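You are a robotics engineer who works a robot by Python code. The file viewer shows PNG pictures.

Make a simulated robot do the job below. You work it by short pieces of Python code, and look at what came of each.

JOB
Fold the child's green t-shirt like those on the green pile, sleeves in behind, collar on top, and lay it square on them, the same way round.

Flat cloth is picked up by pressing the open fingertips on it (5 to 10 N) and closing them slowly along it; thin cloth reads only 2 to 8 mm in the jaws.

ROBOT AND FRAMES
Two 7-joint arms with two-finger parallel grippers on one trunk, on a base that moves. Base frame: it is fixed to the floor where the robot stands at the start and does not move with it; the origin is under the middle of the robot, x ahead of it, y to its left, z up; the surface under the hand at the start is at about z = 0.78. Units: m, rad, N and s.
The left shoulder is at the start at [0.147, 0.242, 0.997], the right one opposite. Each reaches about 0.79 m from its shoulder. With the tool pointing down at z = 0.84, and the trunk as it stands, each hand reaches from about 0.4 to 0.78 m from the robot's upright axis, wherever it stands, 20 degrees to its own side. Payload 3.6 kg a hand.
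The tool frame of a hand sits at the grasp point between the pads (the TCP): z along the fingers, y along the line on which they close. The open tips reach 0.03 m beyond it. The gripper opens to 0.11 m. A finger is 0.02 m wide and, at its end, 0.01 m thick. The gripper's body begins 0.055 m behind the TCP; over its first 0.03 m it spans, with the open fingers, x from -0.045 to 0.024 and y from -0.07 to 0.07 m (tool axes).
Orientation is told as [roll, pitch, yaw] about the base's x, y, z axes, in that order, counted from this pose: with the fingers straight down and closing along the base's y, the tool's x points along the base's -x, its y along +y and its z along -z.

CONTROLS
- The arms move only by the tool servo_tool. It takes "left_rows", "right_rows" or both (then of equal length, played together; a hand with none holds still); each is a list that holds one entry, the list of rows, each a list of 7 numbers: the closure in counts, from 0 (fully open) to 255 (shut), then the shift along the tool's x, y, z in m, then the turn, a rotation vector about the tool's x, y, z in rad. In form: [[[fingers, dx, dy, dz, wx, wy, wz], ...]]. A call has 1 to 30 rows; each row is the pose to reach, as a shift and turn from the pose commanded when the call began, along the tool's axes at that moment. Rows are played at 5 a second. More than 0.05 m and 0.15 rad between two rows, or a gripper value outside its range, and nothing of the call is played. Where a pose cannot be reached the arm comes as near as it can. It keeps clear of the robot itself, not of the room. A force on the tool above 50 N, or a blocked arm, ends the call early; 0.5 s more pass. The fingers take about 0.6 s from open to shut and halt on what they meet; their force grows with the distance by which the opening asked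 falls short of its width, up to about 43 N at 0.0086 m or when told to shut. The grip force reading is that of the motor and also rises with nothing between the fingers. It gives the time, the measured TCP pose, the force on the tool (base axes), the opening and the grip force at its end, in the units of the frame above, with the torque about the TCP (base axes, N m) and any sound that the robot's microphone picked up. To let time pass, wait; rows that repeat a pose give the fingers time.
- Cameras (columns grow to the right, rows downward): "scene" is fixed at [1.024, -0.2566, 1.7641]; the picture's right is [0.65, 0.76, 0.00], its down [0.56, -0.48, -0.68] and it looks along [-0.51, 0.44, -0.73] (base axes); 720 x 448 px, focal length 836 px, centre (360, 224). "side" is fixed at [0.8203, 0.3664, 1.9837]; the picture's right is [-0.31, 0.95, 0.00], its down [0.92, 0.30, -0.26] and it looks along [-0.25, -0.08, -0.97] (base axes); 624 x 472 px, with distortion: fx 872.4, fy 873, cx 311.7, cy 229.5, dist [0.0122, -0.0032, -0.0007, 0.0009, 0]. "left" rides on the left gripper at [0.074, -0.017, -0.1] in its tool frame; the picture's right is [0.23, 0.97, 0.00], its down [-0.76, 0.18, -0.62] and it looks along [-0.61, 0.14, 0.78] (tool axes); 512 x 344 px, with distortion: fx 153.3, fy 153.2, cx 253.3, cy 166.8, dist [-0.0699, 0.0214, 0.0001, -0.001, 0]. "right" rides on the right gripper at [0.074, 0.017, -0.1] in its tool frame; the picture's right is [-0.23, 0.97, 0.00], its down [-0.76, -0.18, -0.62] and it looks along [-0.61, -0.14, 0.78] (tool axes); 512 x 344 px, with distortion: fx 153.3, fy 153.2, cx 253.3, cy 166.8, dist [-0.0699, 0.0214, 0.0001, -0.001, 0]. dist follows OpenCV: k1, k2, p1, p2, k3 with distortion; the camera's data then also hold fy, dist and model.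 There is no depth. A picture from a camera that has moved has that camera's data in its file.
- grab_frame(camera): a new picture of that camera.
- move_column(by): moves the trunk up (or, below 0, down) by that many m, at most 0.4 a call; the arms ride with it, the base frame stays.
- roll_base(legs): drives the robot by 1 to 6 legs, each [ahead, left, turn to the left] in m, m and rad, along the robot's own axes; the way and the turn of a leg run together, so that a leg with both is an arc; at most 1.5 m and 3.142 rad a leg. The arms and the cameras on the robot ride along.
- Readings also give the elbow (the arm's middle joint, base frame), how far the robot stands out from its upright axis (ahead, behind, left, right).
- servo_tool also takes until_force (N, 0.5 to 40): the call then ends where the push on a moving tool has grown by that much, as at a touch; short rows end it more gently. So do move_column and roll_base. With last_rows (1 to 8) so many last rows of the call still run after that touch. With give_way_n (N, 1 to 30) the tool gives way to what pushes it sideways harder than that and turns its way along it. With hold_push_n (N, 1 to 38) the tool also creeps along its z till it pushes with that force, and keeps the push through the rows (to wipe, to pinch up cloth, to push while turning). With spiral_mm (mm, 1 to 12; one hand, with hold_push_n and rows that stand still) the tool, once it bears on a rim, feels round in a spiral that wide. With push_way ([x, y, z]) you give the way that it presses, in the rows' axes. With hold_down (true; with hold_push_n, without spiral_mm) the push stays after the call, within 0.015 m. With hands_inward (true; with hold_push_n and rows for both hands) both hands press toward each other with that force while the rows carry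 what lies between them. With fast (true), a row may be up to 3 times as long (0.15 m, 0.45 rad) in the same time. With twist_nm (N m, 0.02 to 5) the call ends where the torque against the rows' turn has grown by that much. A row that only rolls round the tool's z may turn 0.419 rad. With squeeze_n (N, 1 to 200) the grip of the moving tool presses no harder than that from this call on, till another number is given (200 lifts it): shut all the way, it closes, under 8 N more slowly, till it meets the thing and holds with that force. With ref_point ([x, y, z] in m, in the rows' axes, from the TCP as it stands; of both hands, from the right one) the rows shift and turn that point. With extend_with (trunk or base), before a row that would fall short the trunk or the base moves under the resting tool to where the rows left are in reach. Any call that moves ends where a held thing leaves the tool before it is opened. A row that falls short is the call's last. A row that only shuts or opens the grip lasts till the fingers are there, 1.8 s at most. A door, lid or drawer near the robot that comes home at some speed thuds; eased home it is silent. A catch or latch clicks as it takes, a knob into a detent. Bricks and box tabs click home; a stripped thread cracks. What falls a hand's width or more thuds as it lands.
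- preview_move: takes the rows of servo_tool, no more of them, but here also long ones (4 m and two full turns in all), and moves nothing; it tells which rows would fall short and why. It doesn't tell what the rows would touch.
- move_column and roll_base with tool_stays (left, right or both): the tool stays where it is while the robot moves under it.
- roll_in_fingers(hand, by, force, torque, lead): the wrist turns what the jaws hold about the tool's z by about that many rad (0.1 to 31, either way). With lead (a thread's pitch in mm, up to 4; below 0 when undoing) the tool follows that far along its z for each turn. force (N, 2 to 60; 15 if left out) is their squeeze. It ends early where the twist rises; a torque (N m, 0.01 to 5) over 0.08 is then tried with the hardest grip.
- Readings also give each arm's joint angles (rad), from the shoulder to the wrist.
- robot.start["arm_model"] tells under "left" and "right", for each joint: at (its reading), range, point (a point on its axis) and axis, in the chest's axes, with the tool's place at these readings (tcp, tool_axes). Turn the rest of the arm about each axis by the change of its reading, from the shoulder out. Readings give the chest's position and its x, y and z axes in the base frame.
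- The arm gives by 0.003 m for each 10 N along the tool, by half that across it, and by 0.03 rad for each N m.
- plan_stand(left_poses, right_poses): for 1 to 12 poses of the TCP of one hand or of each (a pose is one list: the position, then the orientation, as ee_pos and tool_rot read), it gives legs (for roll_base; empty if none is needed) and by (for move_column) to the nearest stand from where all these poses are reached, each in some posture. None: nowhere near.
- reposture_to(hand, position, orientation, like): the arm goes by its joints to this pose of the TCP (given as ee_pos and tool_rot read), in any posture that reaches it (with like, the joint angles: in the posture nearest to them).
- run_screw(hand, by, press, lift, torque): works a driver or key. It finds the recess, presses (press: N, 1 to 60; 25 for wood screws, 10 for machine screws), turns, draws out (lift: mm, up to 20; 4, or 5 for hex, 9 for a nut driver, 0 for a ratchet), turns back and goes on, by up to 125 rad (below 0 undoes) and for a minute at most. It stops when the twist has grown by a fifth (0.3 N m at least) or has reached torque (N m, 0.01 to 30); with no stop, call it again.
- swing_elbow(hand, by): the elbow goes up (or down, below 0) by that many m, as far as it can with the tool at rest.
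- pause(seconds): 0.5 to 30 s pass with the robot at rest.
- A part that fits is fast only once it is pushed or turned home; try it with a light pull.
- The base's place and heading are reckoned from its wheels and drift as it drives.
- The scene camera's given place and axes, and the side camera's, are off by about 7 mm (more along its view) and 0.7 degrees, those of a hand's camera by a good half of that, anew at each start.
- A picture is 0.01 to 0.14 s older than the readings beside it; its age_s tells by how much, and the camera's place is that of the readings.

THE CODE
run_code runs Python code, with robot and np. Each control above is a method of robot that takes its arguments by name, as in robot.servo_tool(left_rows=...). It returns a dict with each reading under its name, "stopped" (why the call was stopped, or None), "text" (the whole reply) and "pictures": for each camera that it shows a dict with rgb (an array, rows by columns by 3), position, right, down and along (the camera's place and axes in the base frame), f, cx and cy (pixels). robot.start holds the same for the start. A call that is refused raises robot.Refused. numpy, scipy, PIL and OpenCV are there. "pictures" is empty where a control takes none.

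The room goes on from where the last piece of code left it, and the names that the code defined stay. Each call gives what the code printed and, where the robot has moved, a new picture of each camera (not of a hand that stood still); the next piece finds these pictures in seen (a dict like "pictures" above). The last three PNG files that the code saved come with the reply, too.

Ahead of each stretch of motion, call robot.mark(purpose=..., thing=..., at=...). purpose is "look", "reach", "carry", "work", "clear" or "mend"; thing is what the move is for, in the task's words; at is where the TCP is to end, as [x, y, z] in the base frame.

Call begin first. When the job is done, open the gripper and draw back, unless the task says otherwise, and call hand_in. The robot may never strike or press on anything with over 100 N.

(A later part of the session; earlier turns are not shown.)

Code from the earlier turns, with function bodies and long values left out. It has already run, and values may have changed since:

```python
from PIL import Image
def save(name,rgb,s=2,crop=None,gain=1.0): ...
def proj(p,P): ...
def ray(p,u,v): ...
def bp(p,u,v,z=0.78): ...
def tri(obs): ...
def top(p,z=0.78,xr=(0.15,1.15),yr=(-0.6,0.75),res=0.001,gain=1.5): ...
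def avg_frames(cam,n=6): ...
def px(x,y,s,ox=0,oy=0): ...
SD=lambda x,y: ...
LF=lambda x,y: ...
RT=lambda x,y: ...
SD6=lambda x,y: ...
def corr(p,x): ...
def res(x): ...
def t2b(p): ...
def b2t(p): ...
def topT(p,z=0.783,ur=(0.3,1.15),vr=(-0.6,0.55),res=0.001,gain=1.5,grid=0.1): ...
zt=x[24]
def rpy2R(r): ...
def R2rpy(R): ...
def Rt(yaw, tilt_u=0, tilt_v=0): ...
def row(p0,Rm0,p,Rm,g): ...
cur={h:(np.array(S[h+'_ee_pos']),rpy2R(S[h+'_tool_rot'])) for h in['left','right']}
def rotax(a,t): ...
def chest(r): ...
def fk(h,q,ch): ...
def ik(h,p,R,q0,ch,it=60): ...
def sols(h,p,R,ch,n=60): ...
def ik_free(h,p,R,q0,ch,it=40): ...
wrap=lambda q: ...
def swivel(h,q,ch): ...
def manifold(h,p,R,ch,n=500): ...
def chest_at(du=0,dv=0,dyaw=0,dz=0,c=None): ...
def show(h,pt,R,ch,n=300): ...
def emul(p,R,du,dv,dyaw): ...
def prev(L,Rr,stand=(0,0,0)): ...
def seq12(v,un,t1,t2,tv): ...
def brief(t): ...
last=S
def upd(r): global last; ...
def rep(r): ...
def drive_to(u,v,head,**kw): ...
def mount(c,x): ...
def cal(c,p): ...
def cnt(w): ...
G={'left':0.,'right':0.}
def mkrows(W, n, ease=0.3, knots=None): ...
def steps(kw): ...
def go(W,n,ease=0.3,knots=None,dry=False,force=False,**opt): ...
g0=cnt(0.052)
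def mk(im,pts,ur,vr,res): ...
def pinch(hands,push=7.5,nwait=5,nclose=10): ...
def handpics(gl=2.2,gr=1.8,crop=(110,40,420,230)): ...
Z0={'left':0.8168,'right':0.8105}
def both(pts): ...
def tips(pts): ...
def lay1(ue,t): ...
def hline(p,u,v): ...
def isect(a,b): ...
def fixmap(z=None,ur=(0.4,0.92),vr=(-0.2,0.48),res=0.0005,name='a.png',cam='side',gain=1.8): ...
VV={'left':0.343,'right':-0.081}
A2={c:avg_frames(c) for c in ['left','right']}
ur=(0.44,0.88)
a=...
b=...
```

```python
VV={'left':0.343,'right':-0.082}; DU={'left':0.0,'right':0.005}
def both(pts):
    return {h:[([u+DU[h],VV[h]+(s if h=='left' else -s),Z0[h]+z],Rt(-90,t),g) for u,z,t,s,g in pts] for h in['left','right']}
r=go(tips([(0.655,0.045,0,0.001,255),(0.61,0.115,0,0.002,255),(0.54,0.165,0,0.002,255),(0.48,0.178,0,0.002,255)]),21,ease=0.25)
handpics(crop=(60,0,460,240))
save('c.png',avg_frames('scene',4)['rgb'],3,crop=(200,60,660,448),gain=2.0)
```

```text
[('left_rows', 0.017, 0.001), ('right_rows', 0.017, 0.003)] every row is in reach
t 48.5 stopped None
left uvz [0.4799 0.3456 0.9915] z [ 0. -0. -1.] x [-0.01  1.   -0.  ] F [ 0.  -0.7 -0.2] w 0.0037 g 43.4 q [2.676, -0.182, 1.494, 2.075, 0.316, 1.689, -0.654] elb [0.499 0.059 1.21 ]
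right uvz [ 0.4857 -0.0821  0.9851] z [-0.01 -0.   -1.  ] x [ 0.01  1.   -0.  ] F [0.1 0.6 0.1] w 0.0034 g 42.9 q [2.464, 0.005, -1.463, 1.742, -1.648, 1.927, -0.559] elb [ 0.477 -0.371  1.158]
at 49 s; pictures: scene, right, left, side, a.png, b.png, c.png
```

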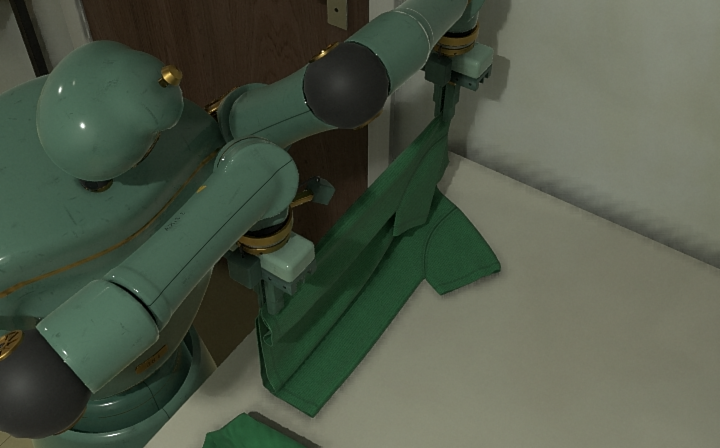

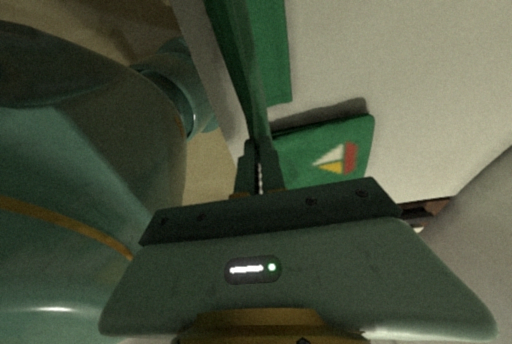

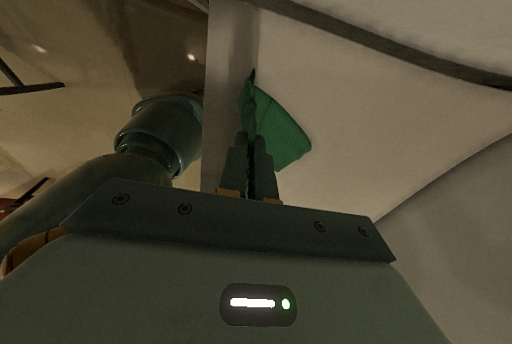

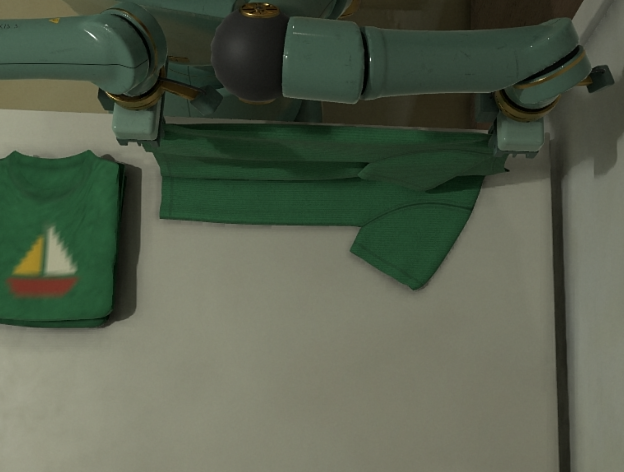

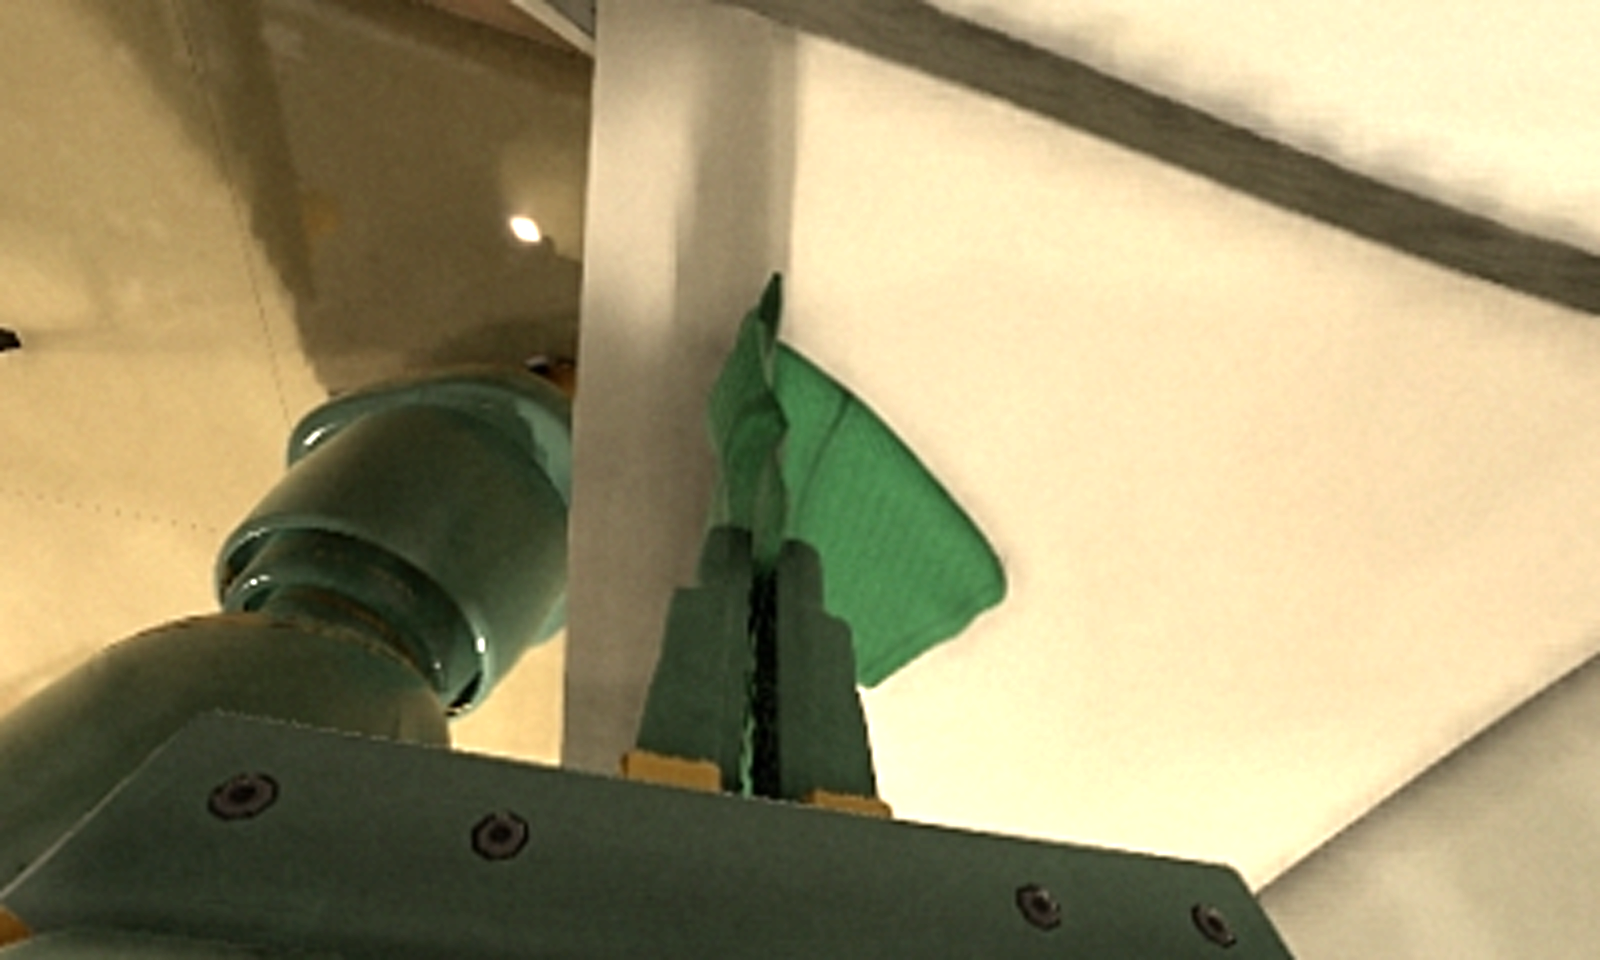

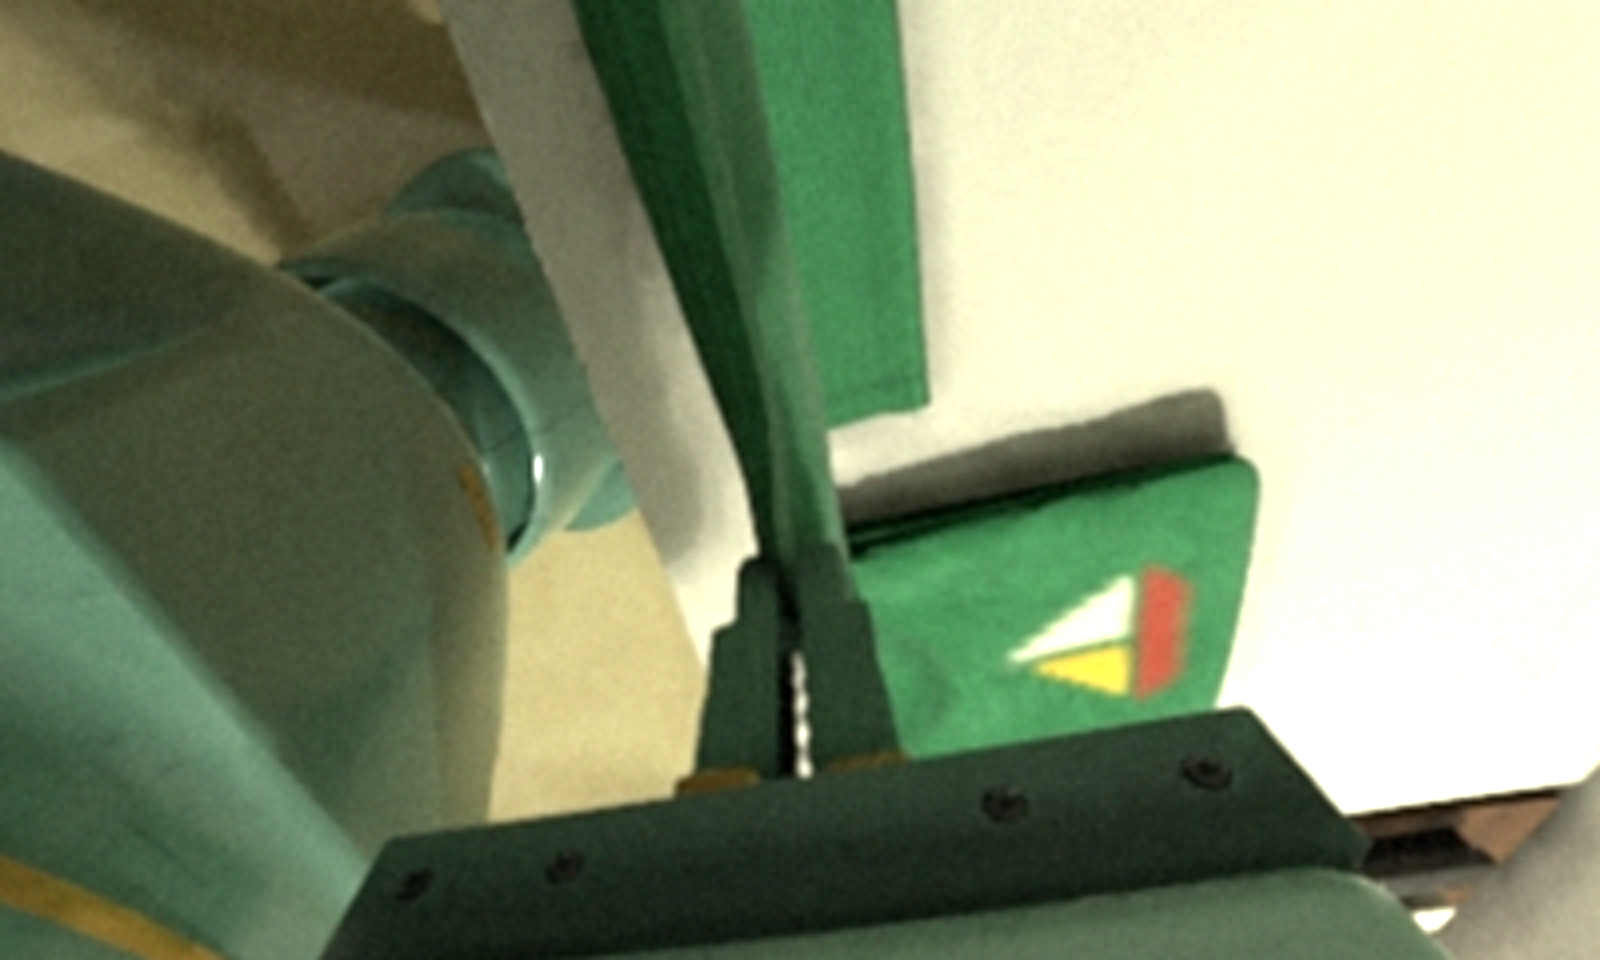

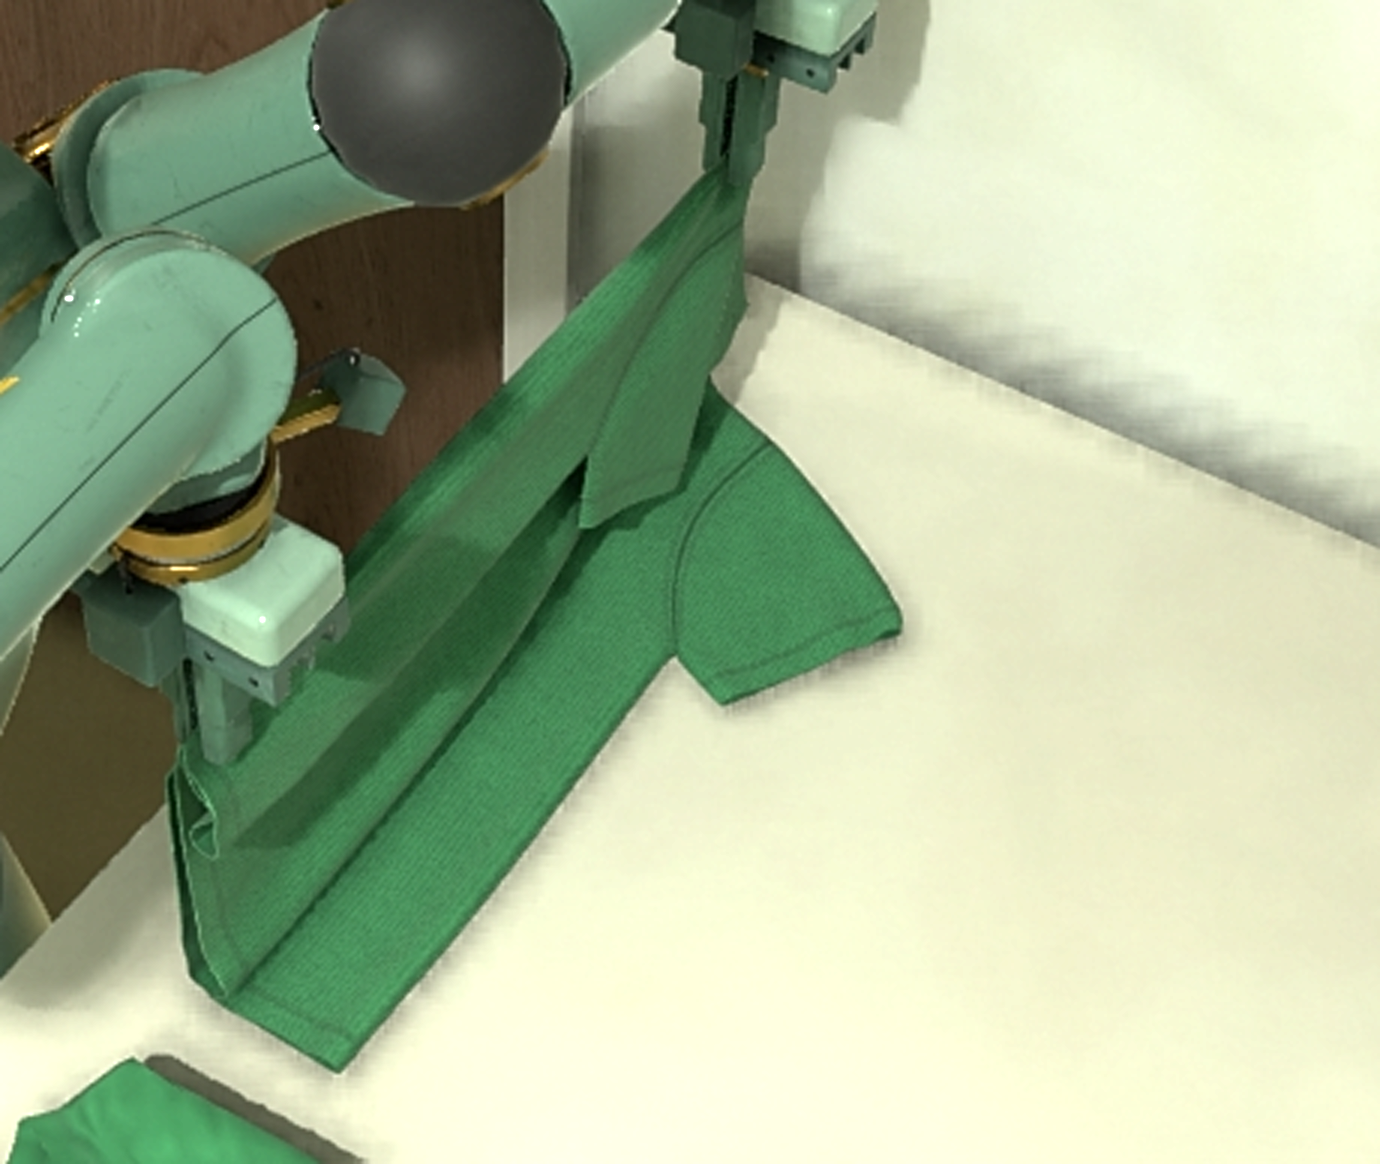

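```python
A4={c:avg_frames(c,8) for c in ['scene','side']}
save('a.png',A4['scene']['rgb'],9,crop=(240,290,360,425),gain=2.6)
save('b.png',A4['side']['rgb'],4,crop=(130,100,540,300),gain=2.2)
save('c.png',A4['scene']['rgb'],8,crop=(360,110,510,300),gain=2.6)
psc,psd=cal('scene',A4['scene']),cal('side',A4['side'])
print('near flap corner',b2t(bp(psd,160.5,218,0.787)).round(3),'pit',b2t(bp(psd,360,227,0.787)).round(3),'tip',b2t(bp(psd,418,290,0.787)).round(3))
X,e=tri([(psd,428,191),(psc,*px(680,488,3,200,60))]);print('far sleeve tip',b2t(X).round(3),e)
X,e=tri([(psd,358,176),(psc,*px(583,528,3,200,60))]);print('far sleeve low',b2t(X).round(3),e)
```

```text
near flap corner [ 0.553 -0.095  0.787] pit [0.554 0.188 0.787] tip [0.641 0.271 0.787]
far sleeve tip [0.498 0.283 0.793] [np.float64(0.0004668954892097882), np.float64(0.0004668954892095989)]
far sleeve low [0.501 0.179 0.857] [np.float64(0.0004737014954645315), np.float64(0.0004737014954646214)]
at 49 s; pictures: a.png, b.png, c.png
```

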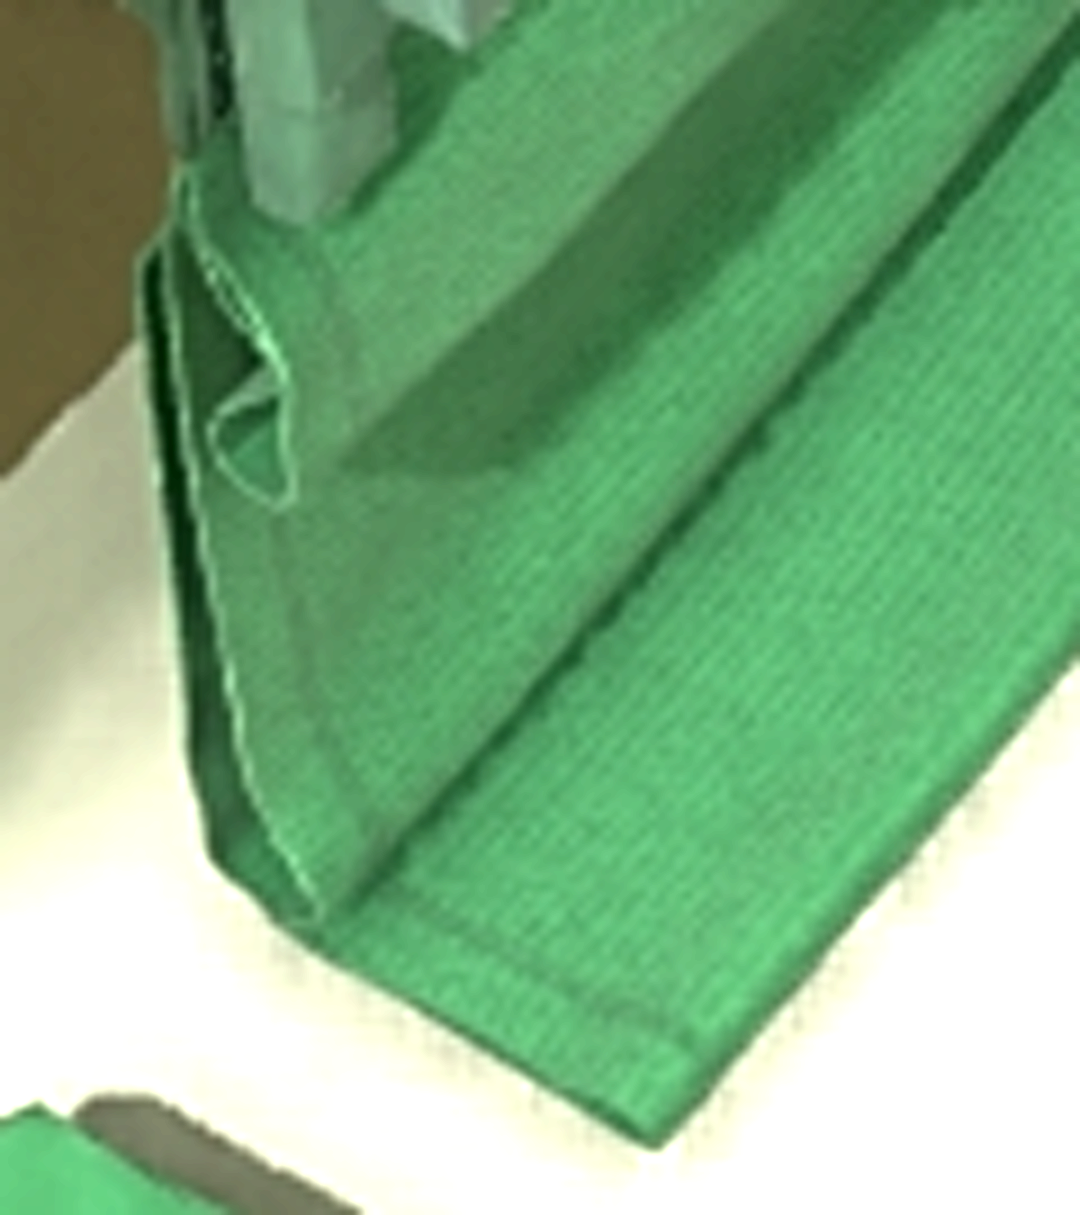

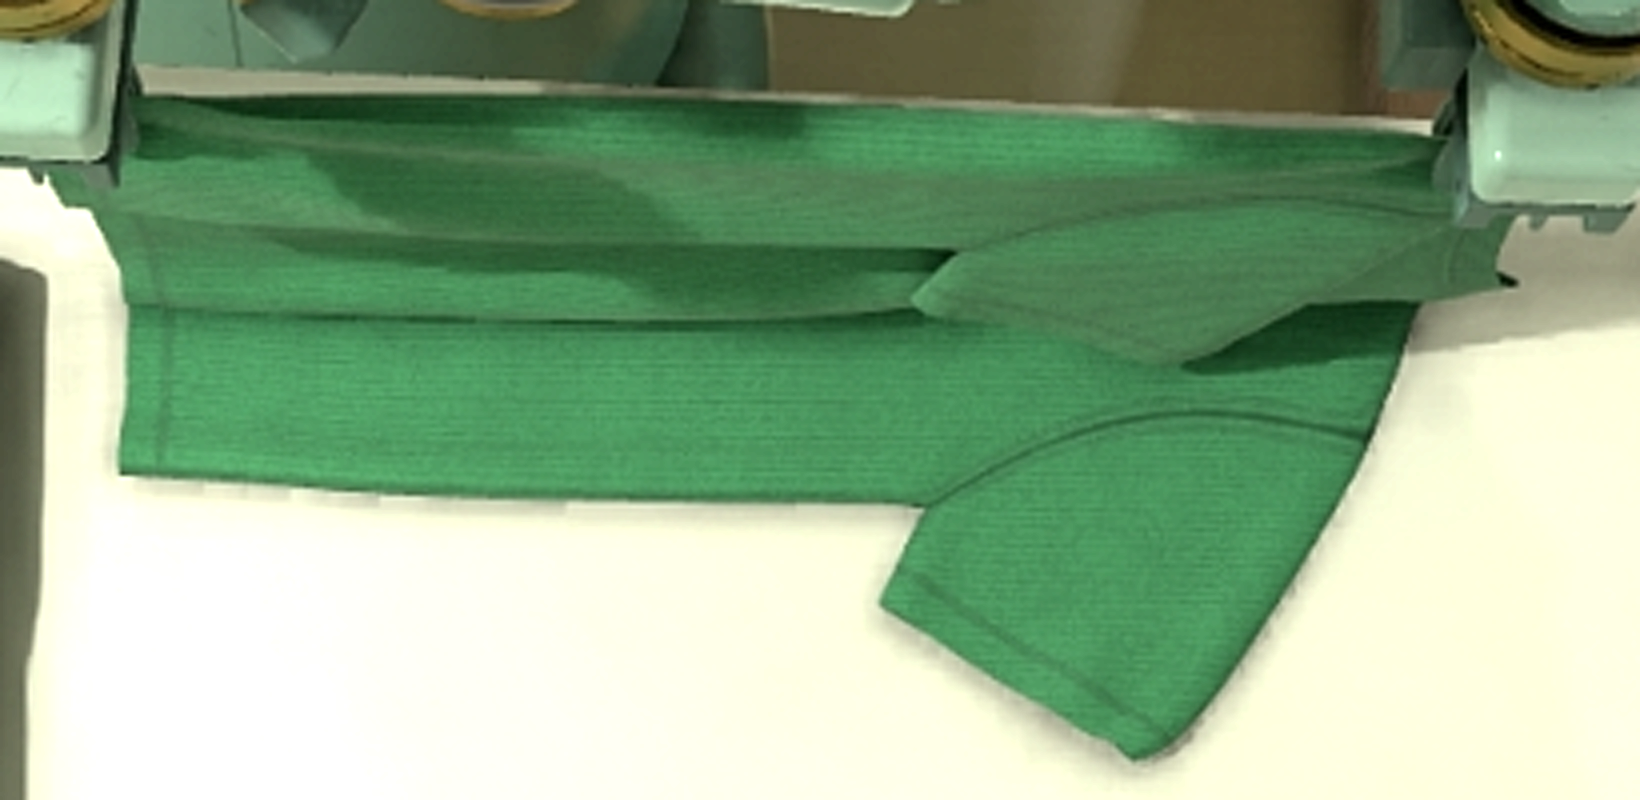

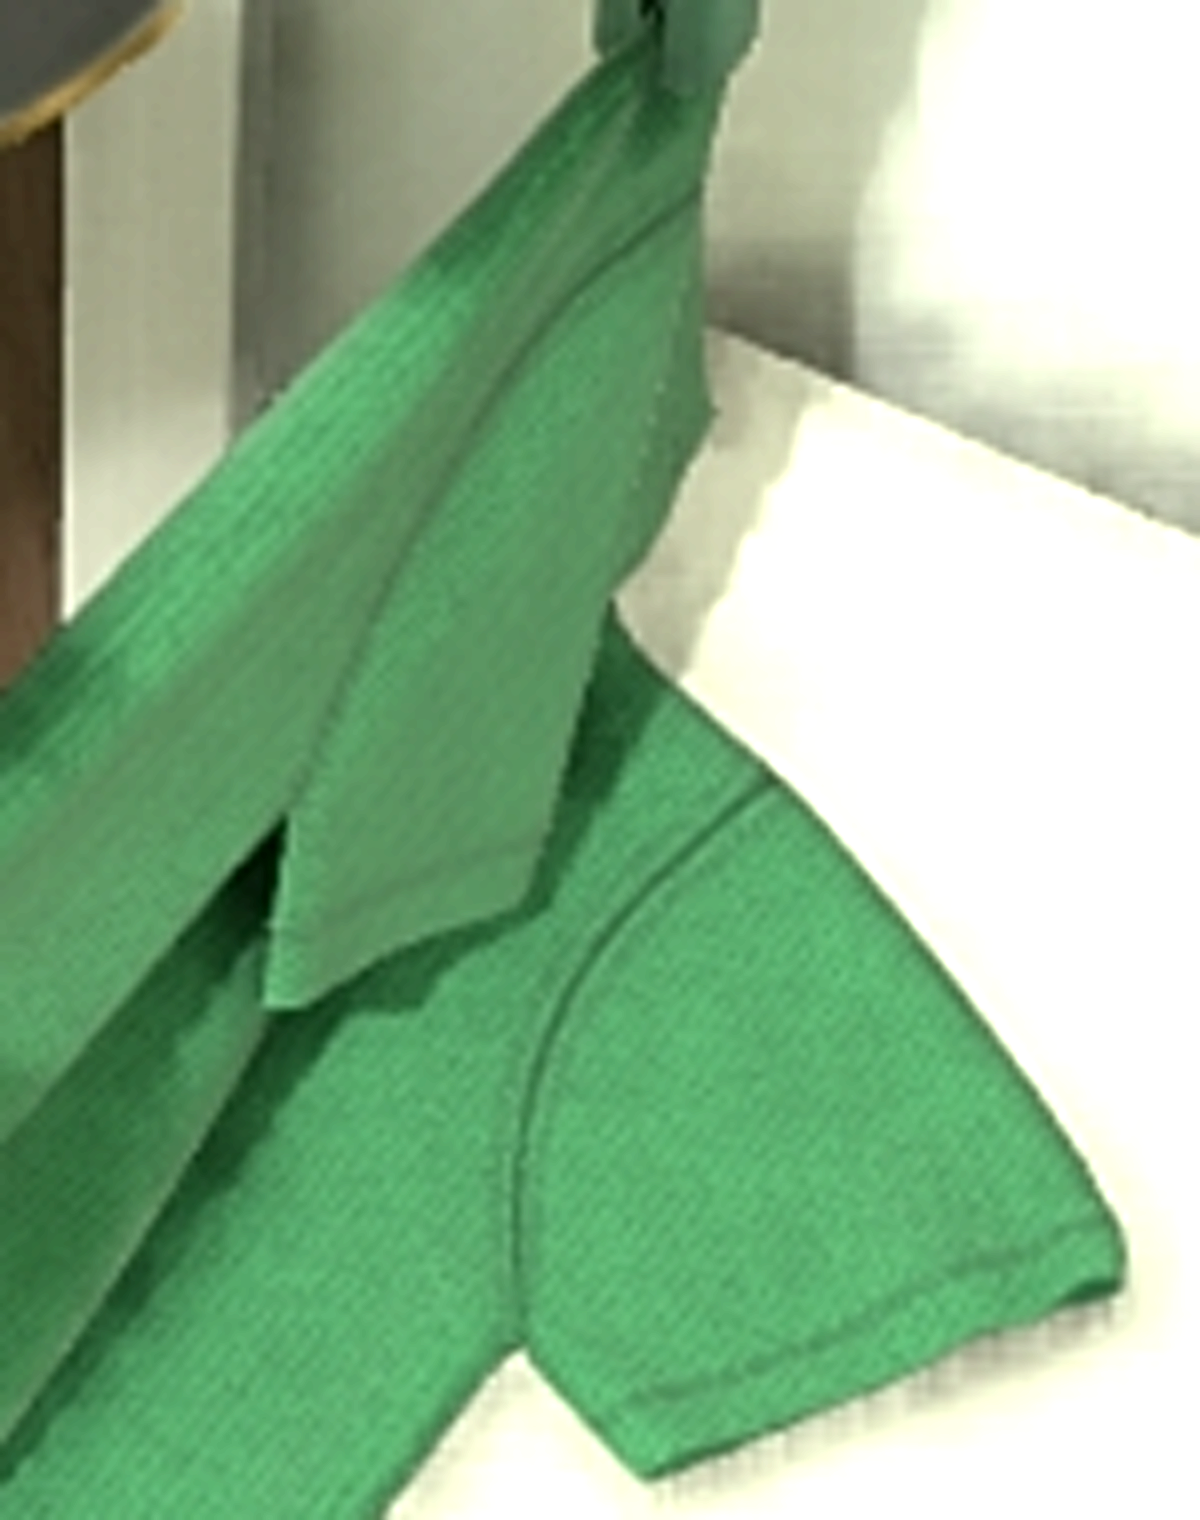

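```python
def lay2(t): return [(0.515,0.168,0.08*t,0.002,255),(0.577,0.115,0.4*t,0.002,255),(0.627,0.05,0.85*t,0.002,255),(0.646,0.013,t,0.002,255)]
go(tips(lay2(-24)+[(0.66,0.05,-20,0.002,255)]),26,ease=0.2,dry=True)
r=go(tips(lay2(-24)),22,ease=0.25)
p=fixmap(name='a.png')
save('b.png',avg_frames('scene',4)['rgb'],4,crop=(270,160,660,448),gain=2.0)
save('c.png',avg_frames('left',3)['rgb'],4,crop=(40,20,400,240),gain=2.2)
```

```text
[('left_rows', 0.016, 0.029), ('right_rows', 0.016, 0.029)] every row is in reach
[('left_rows', 0.015, 0.031), ('right_rows', 0.015, 0.031)] every row is in reach
t 54.4 stopped None
left uvz [0.6579 0.3441 0.8273] z [-0.4   0.01 -0.92] x [0.01 1.   0.  ] F [ 0.2 -0.7  0.4] w 0.0036 g 43.1 q [2.086, -0.021, 1.773, 1.325, 0.363, 1.944, -0.175] elb [0.586 0.097 1.04 ]
right uvz [ 0.6628 -0.0837  0.8218] z [-0.4  -0.   -0.92] x [-0.01  1.    0.  ] F [-0.1  1.   0.5] w 0.0034 g 42.5 q [1.932, -0.408, -1.576, 0.447, -2.199, 2.398, -1.735] elb [ 0.502 -0.25   0.997]
at 54 s; pictures: scene, right, left, side, a.png, b.png, c.png
```

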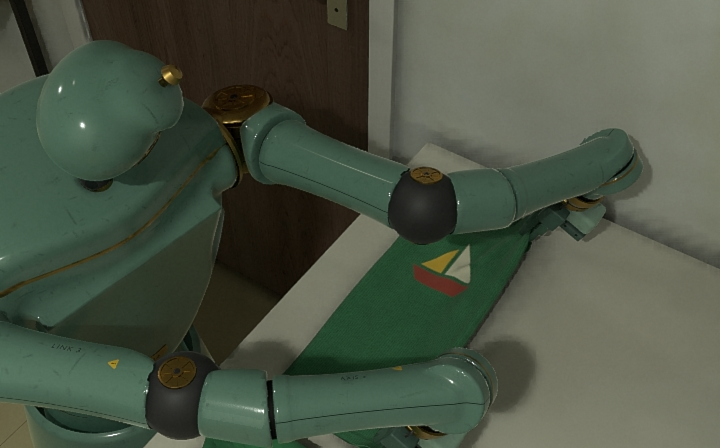

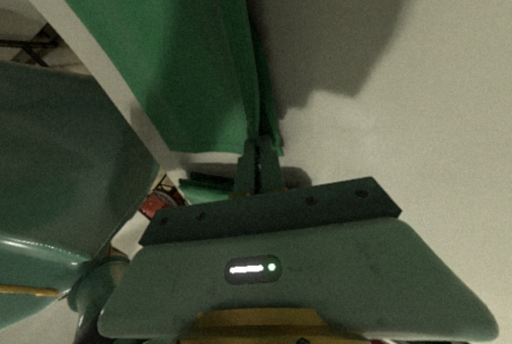

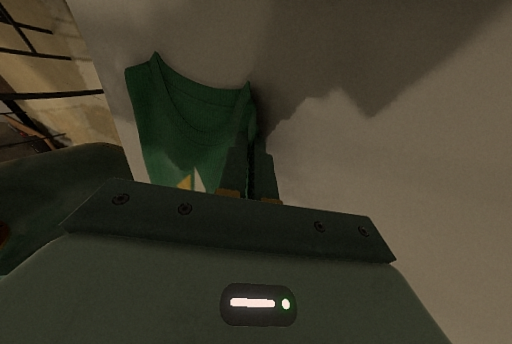

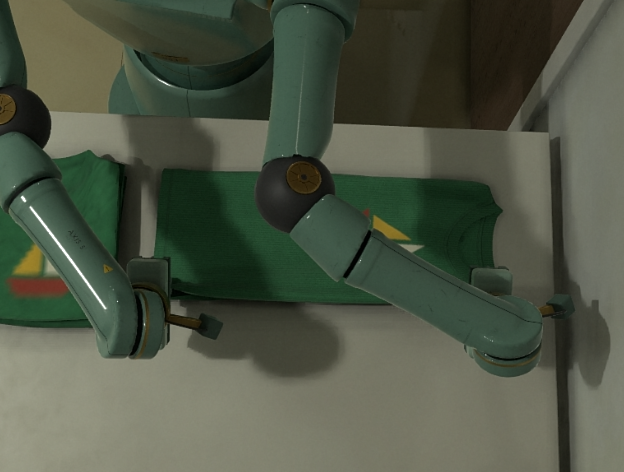

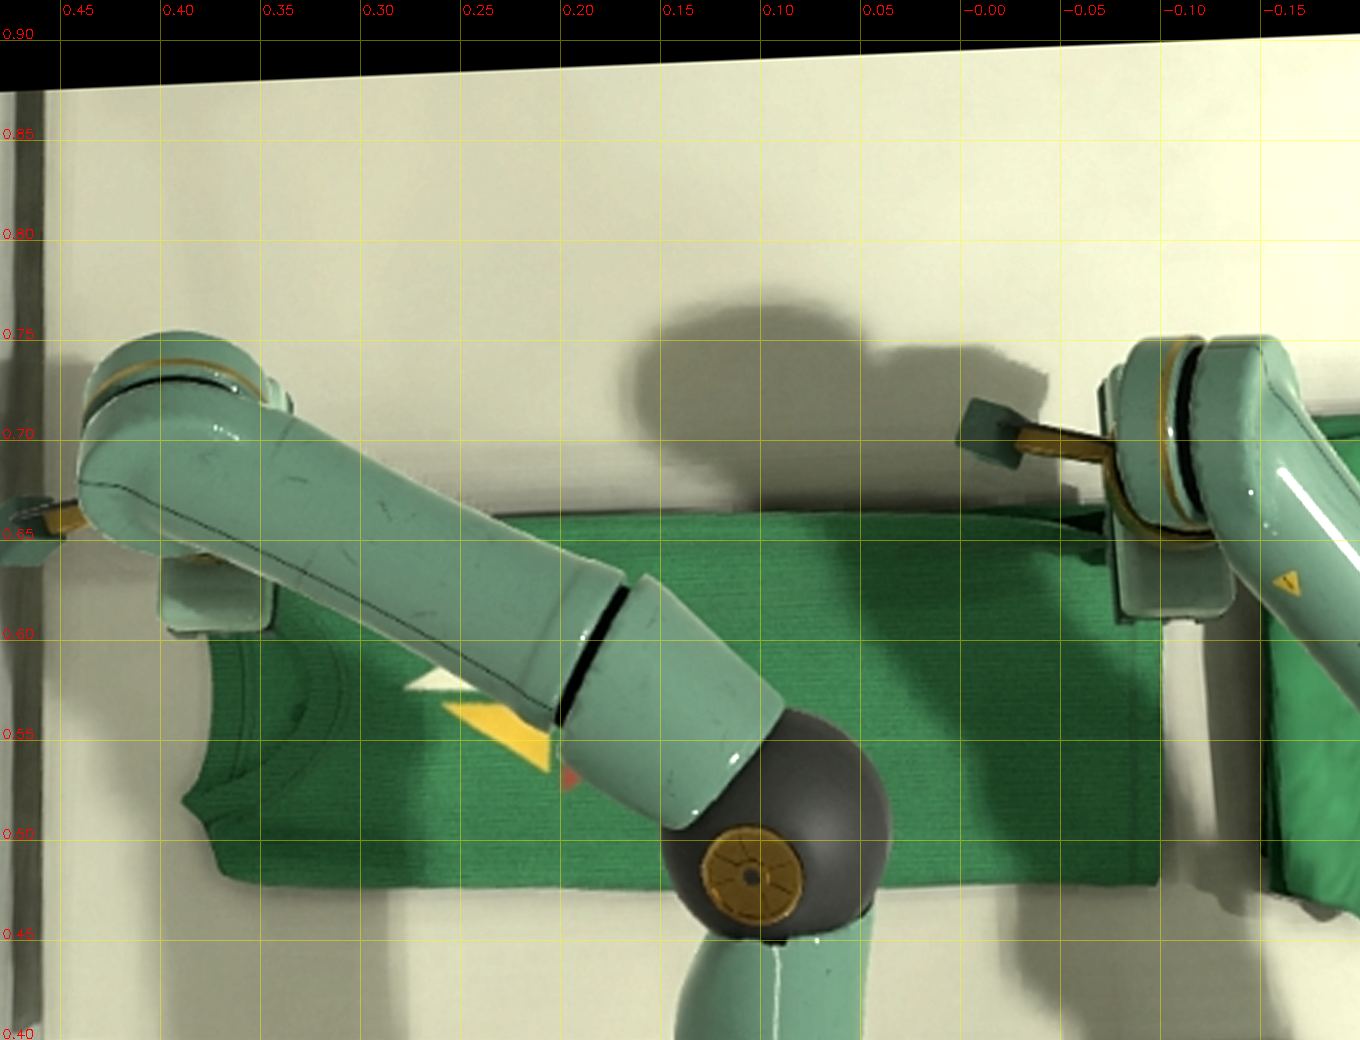

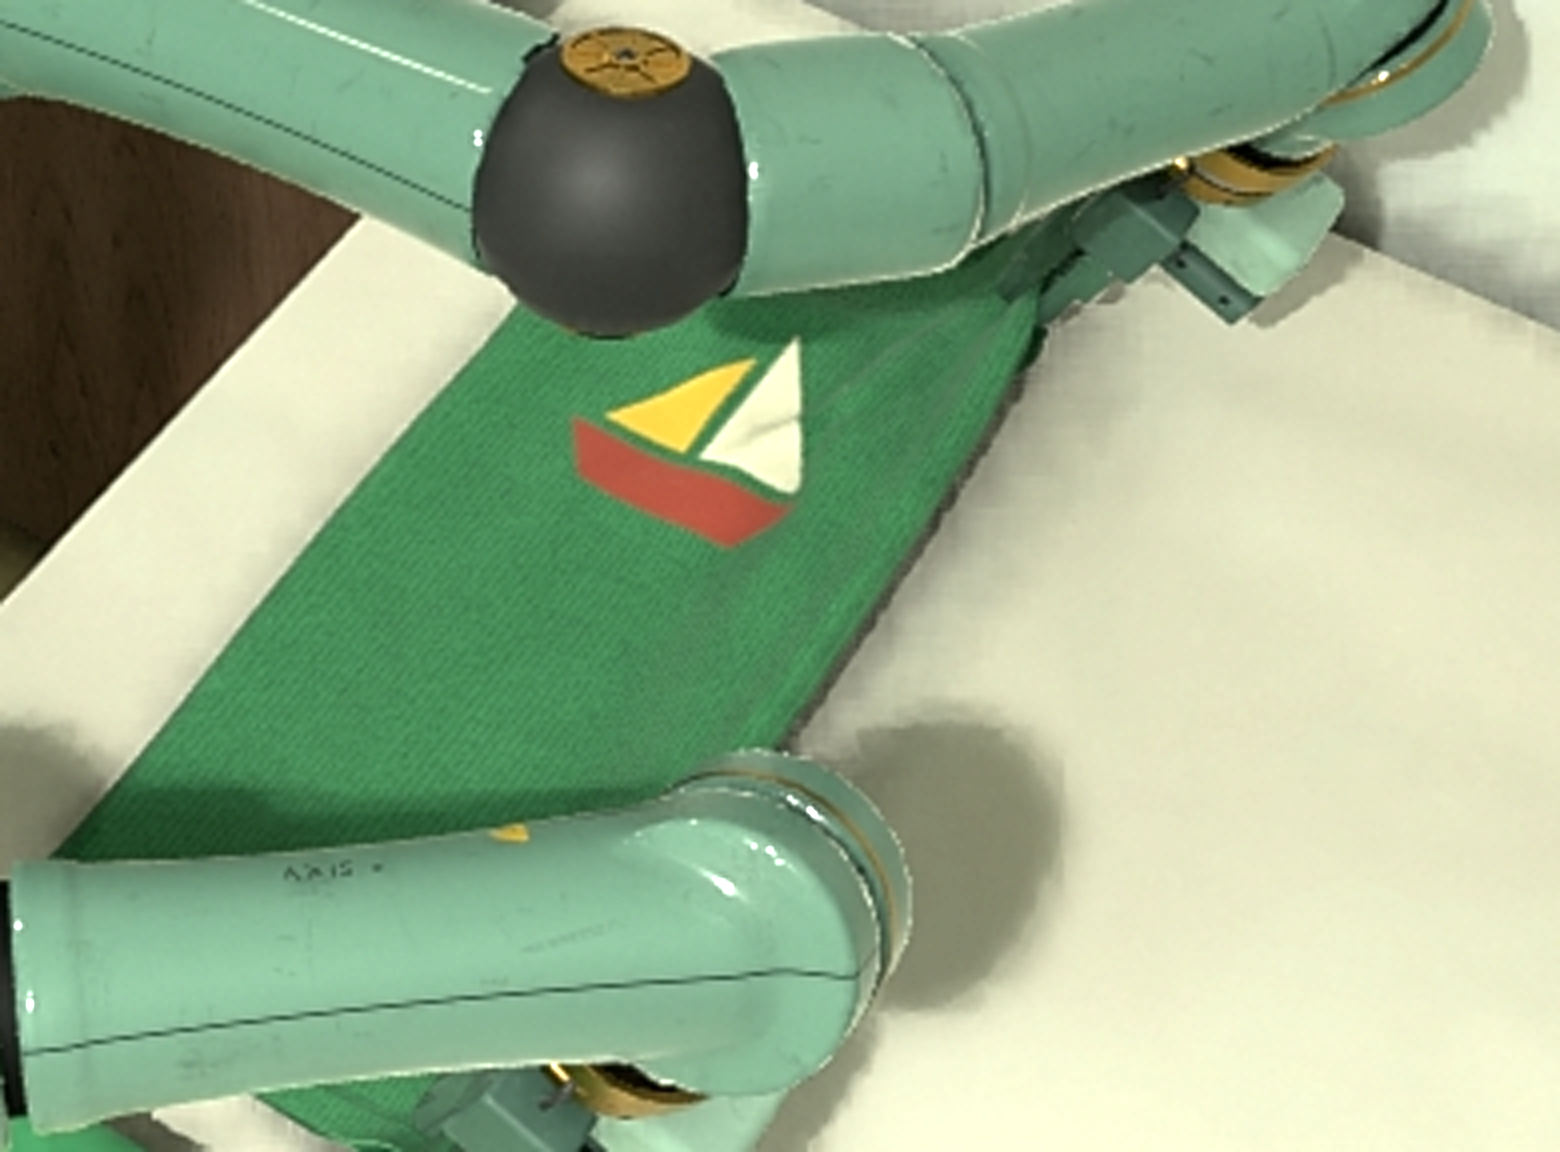

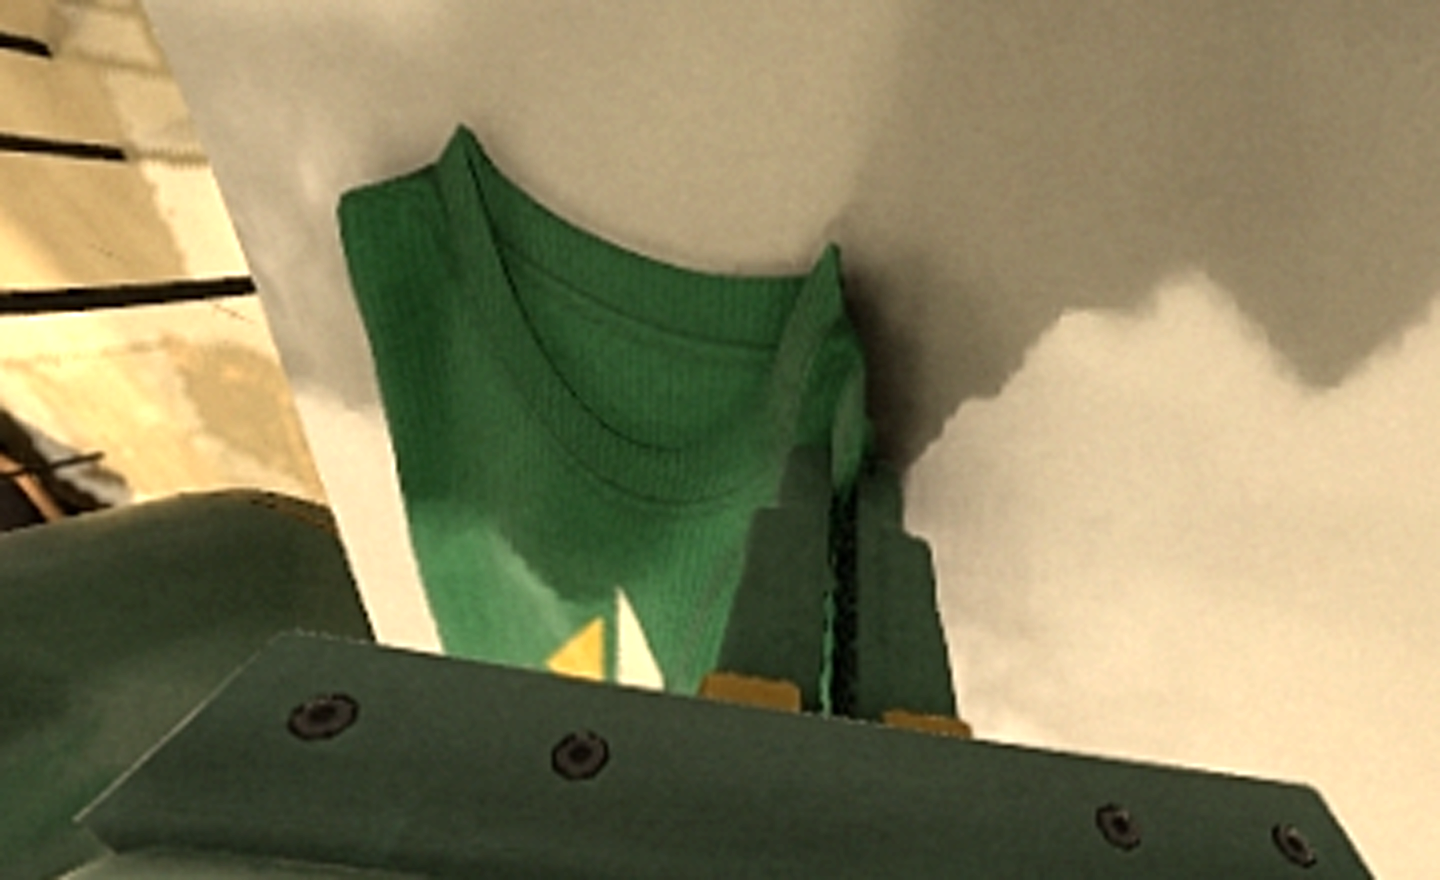

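```python
save('a.png',avg_frames('right',10)['rgb'],6,crop=(130,0,350,210),gain=2.4)
save('b.png',avg_frames('side',8)['rgb'],8,crop=(130,250,290,340),gain=3.0)
save('c.png',avg_frames('scene',8)['rgb'],8,crop=(310,380,470,448),gain=3.0)
```

```text
at 54 s; pictures: a.png, b.png, c.png
```

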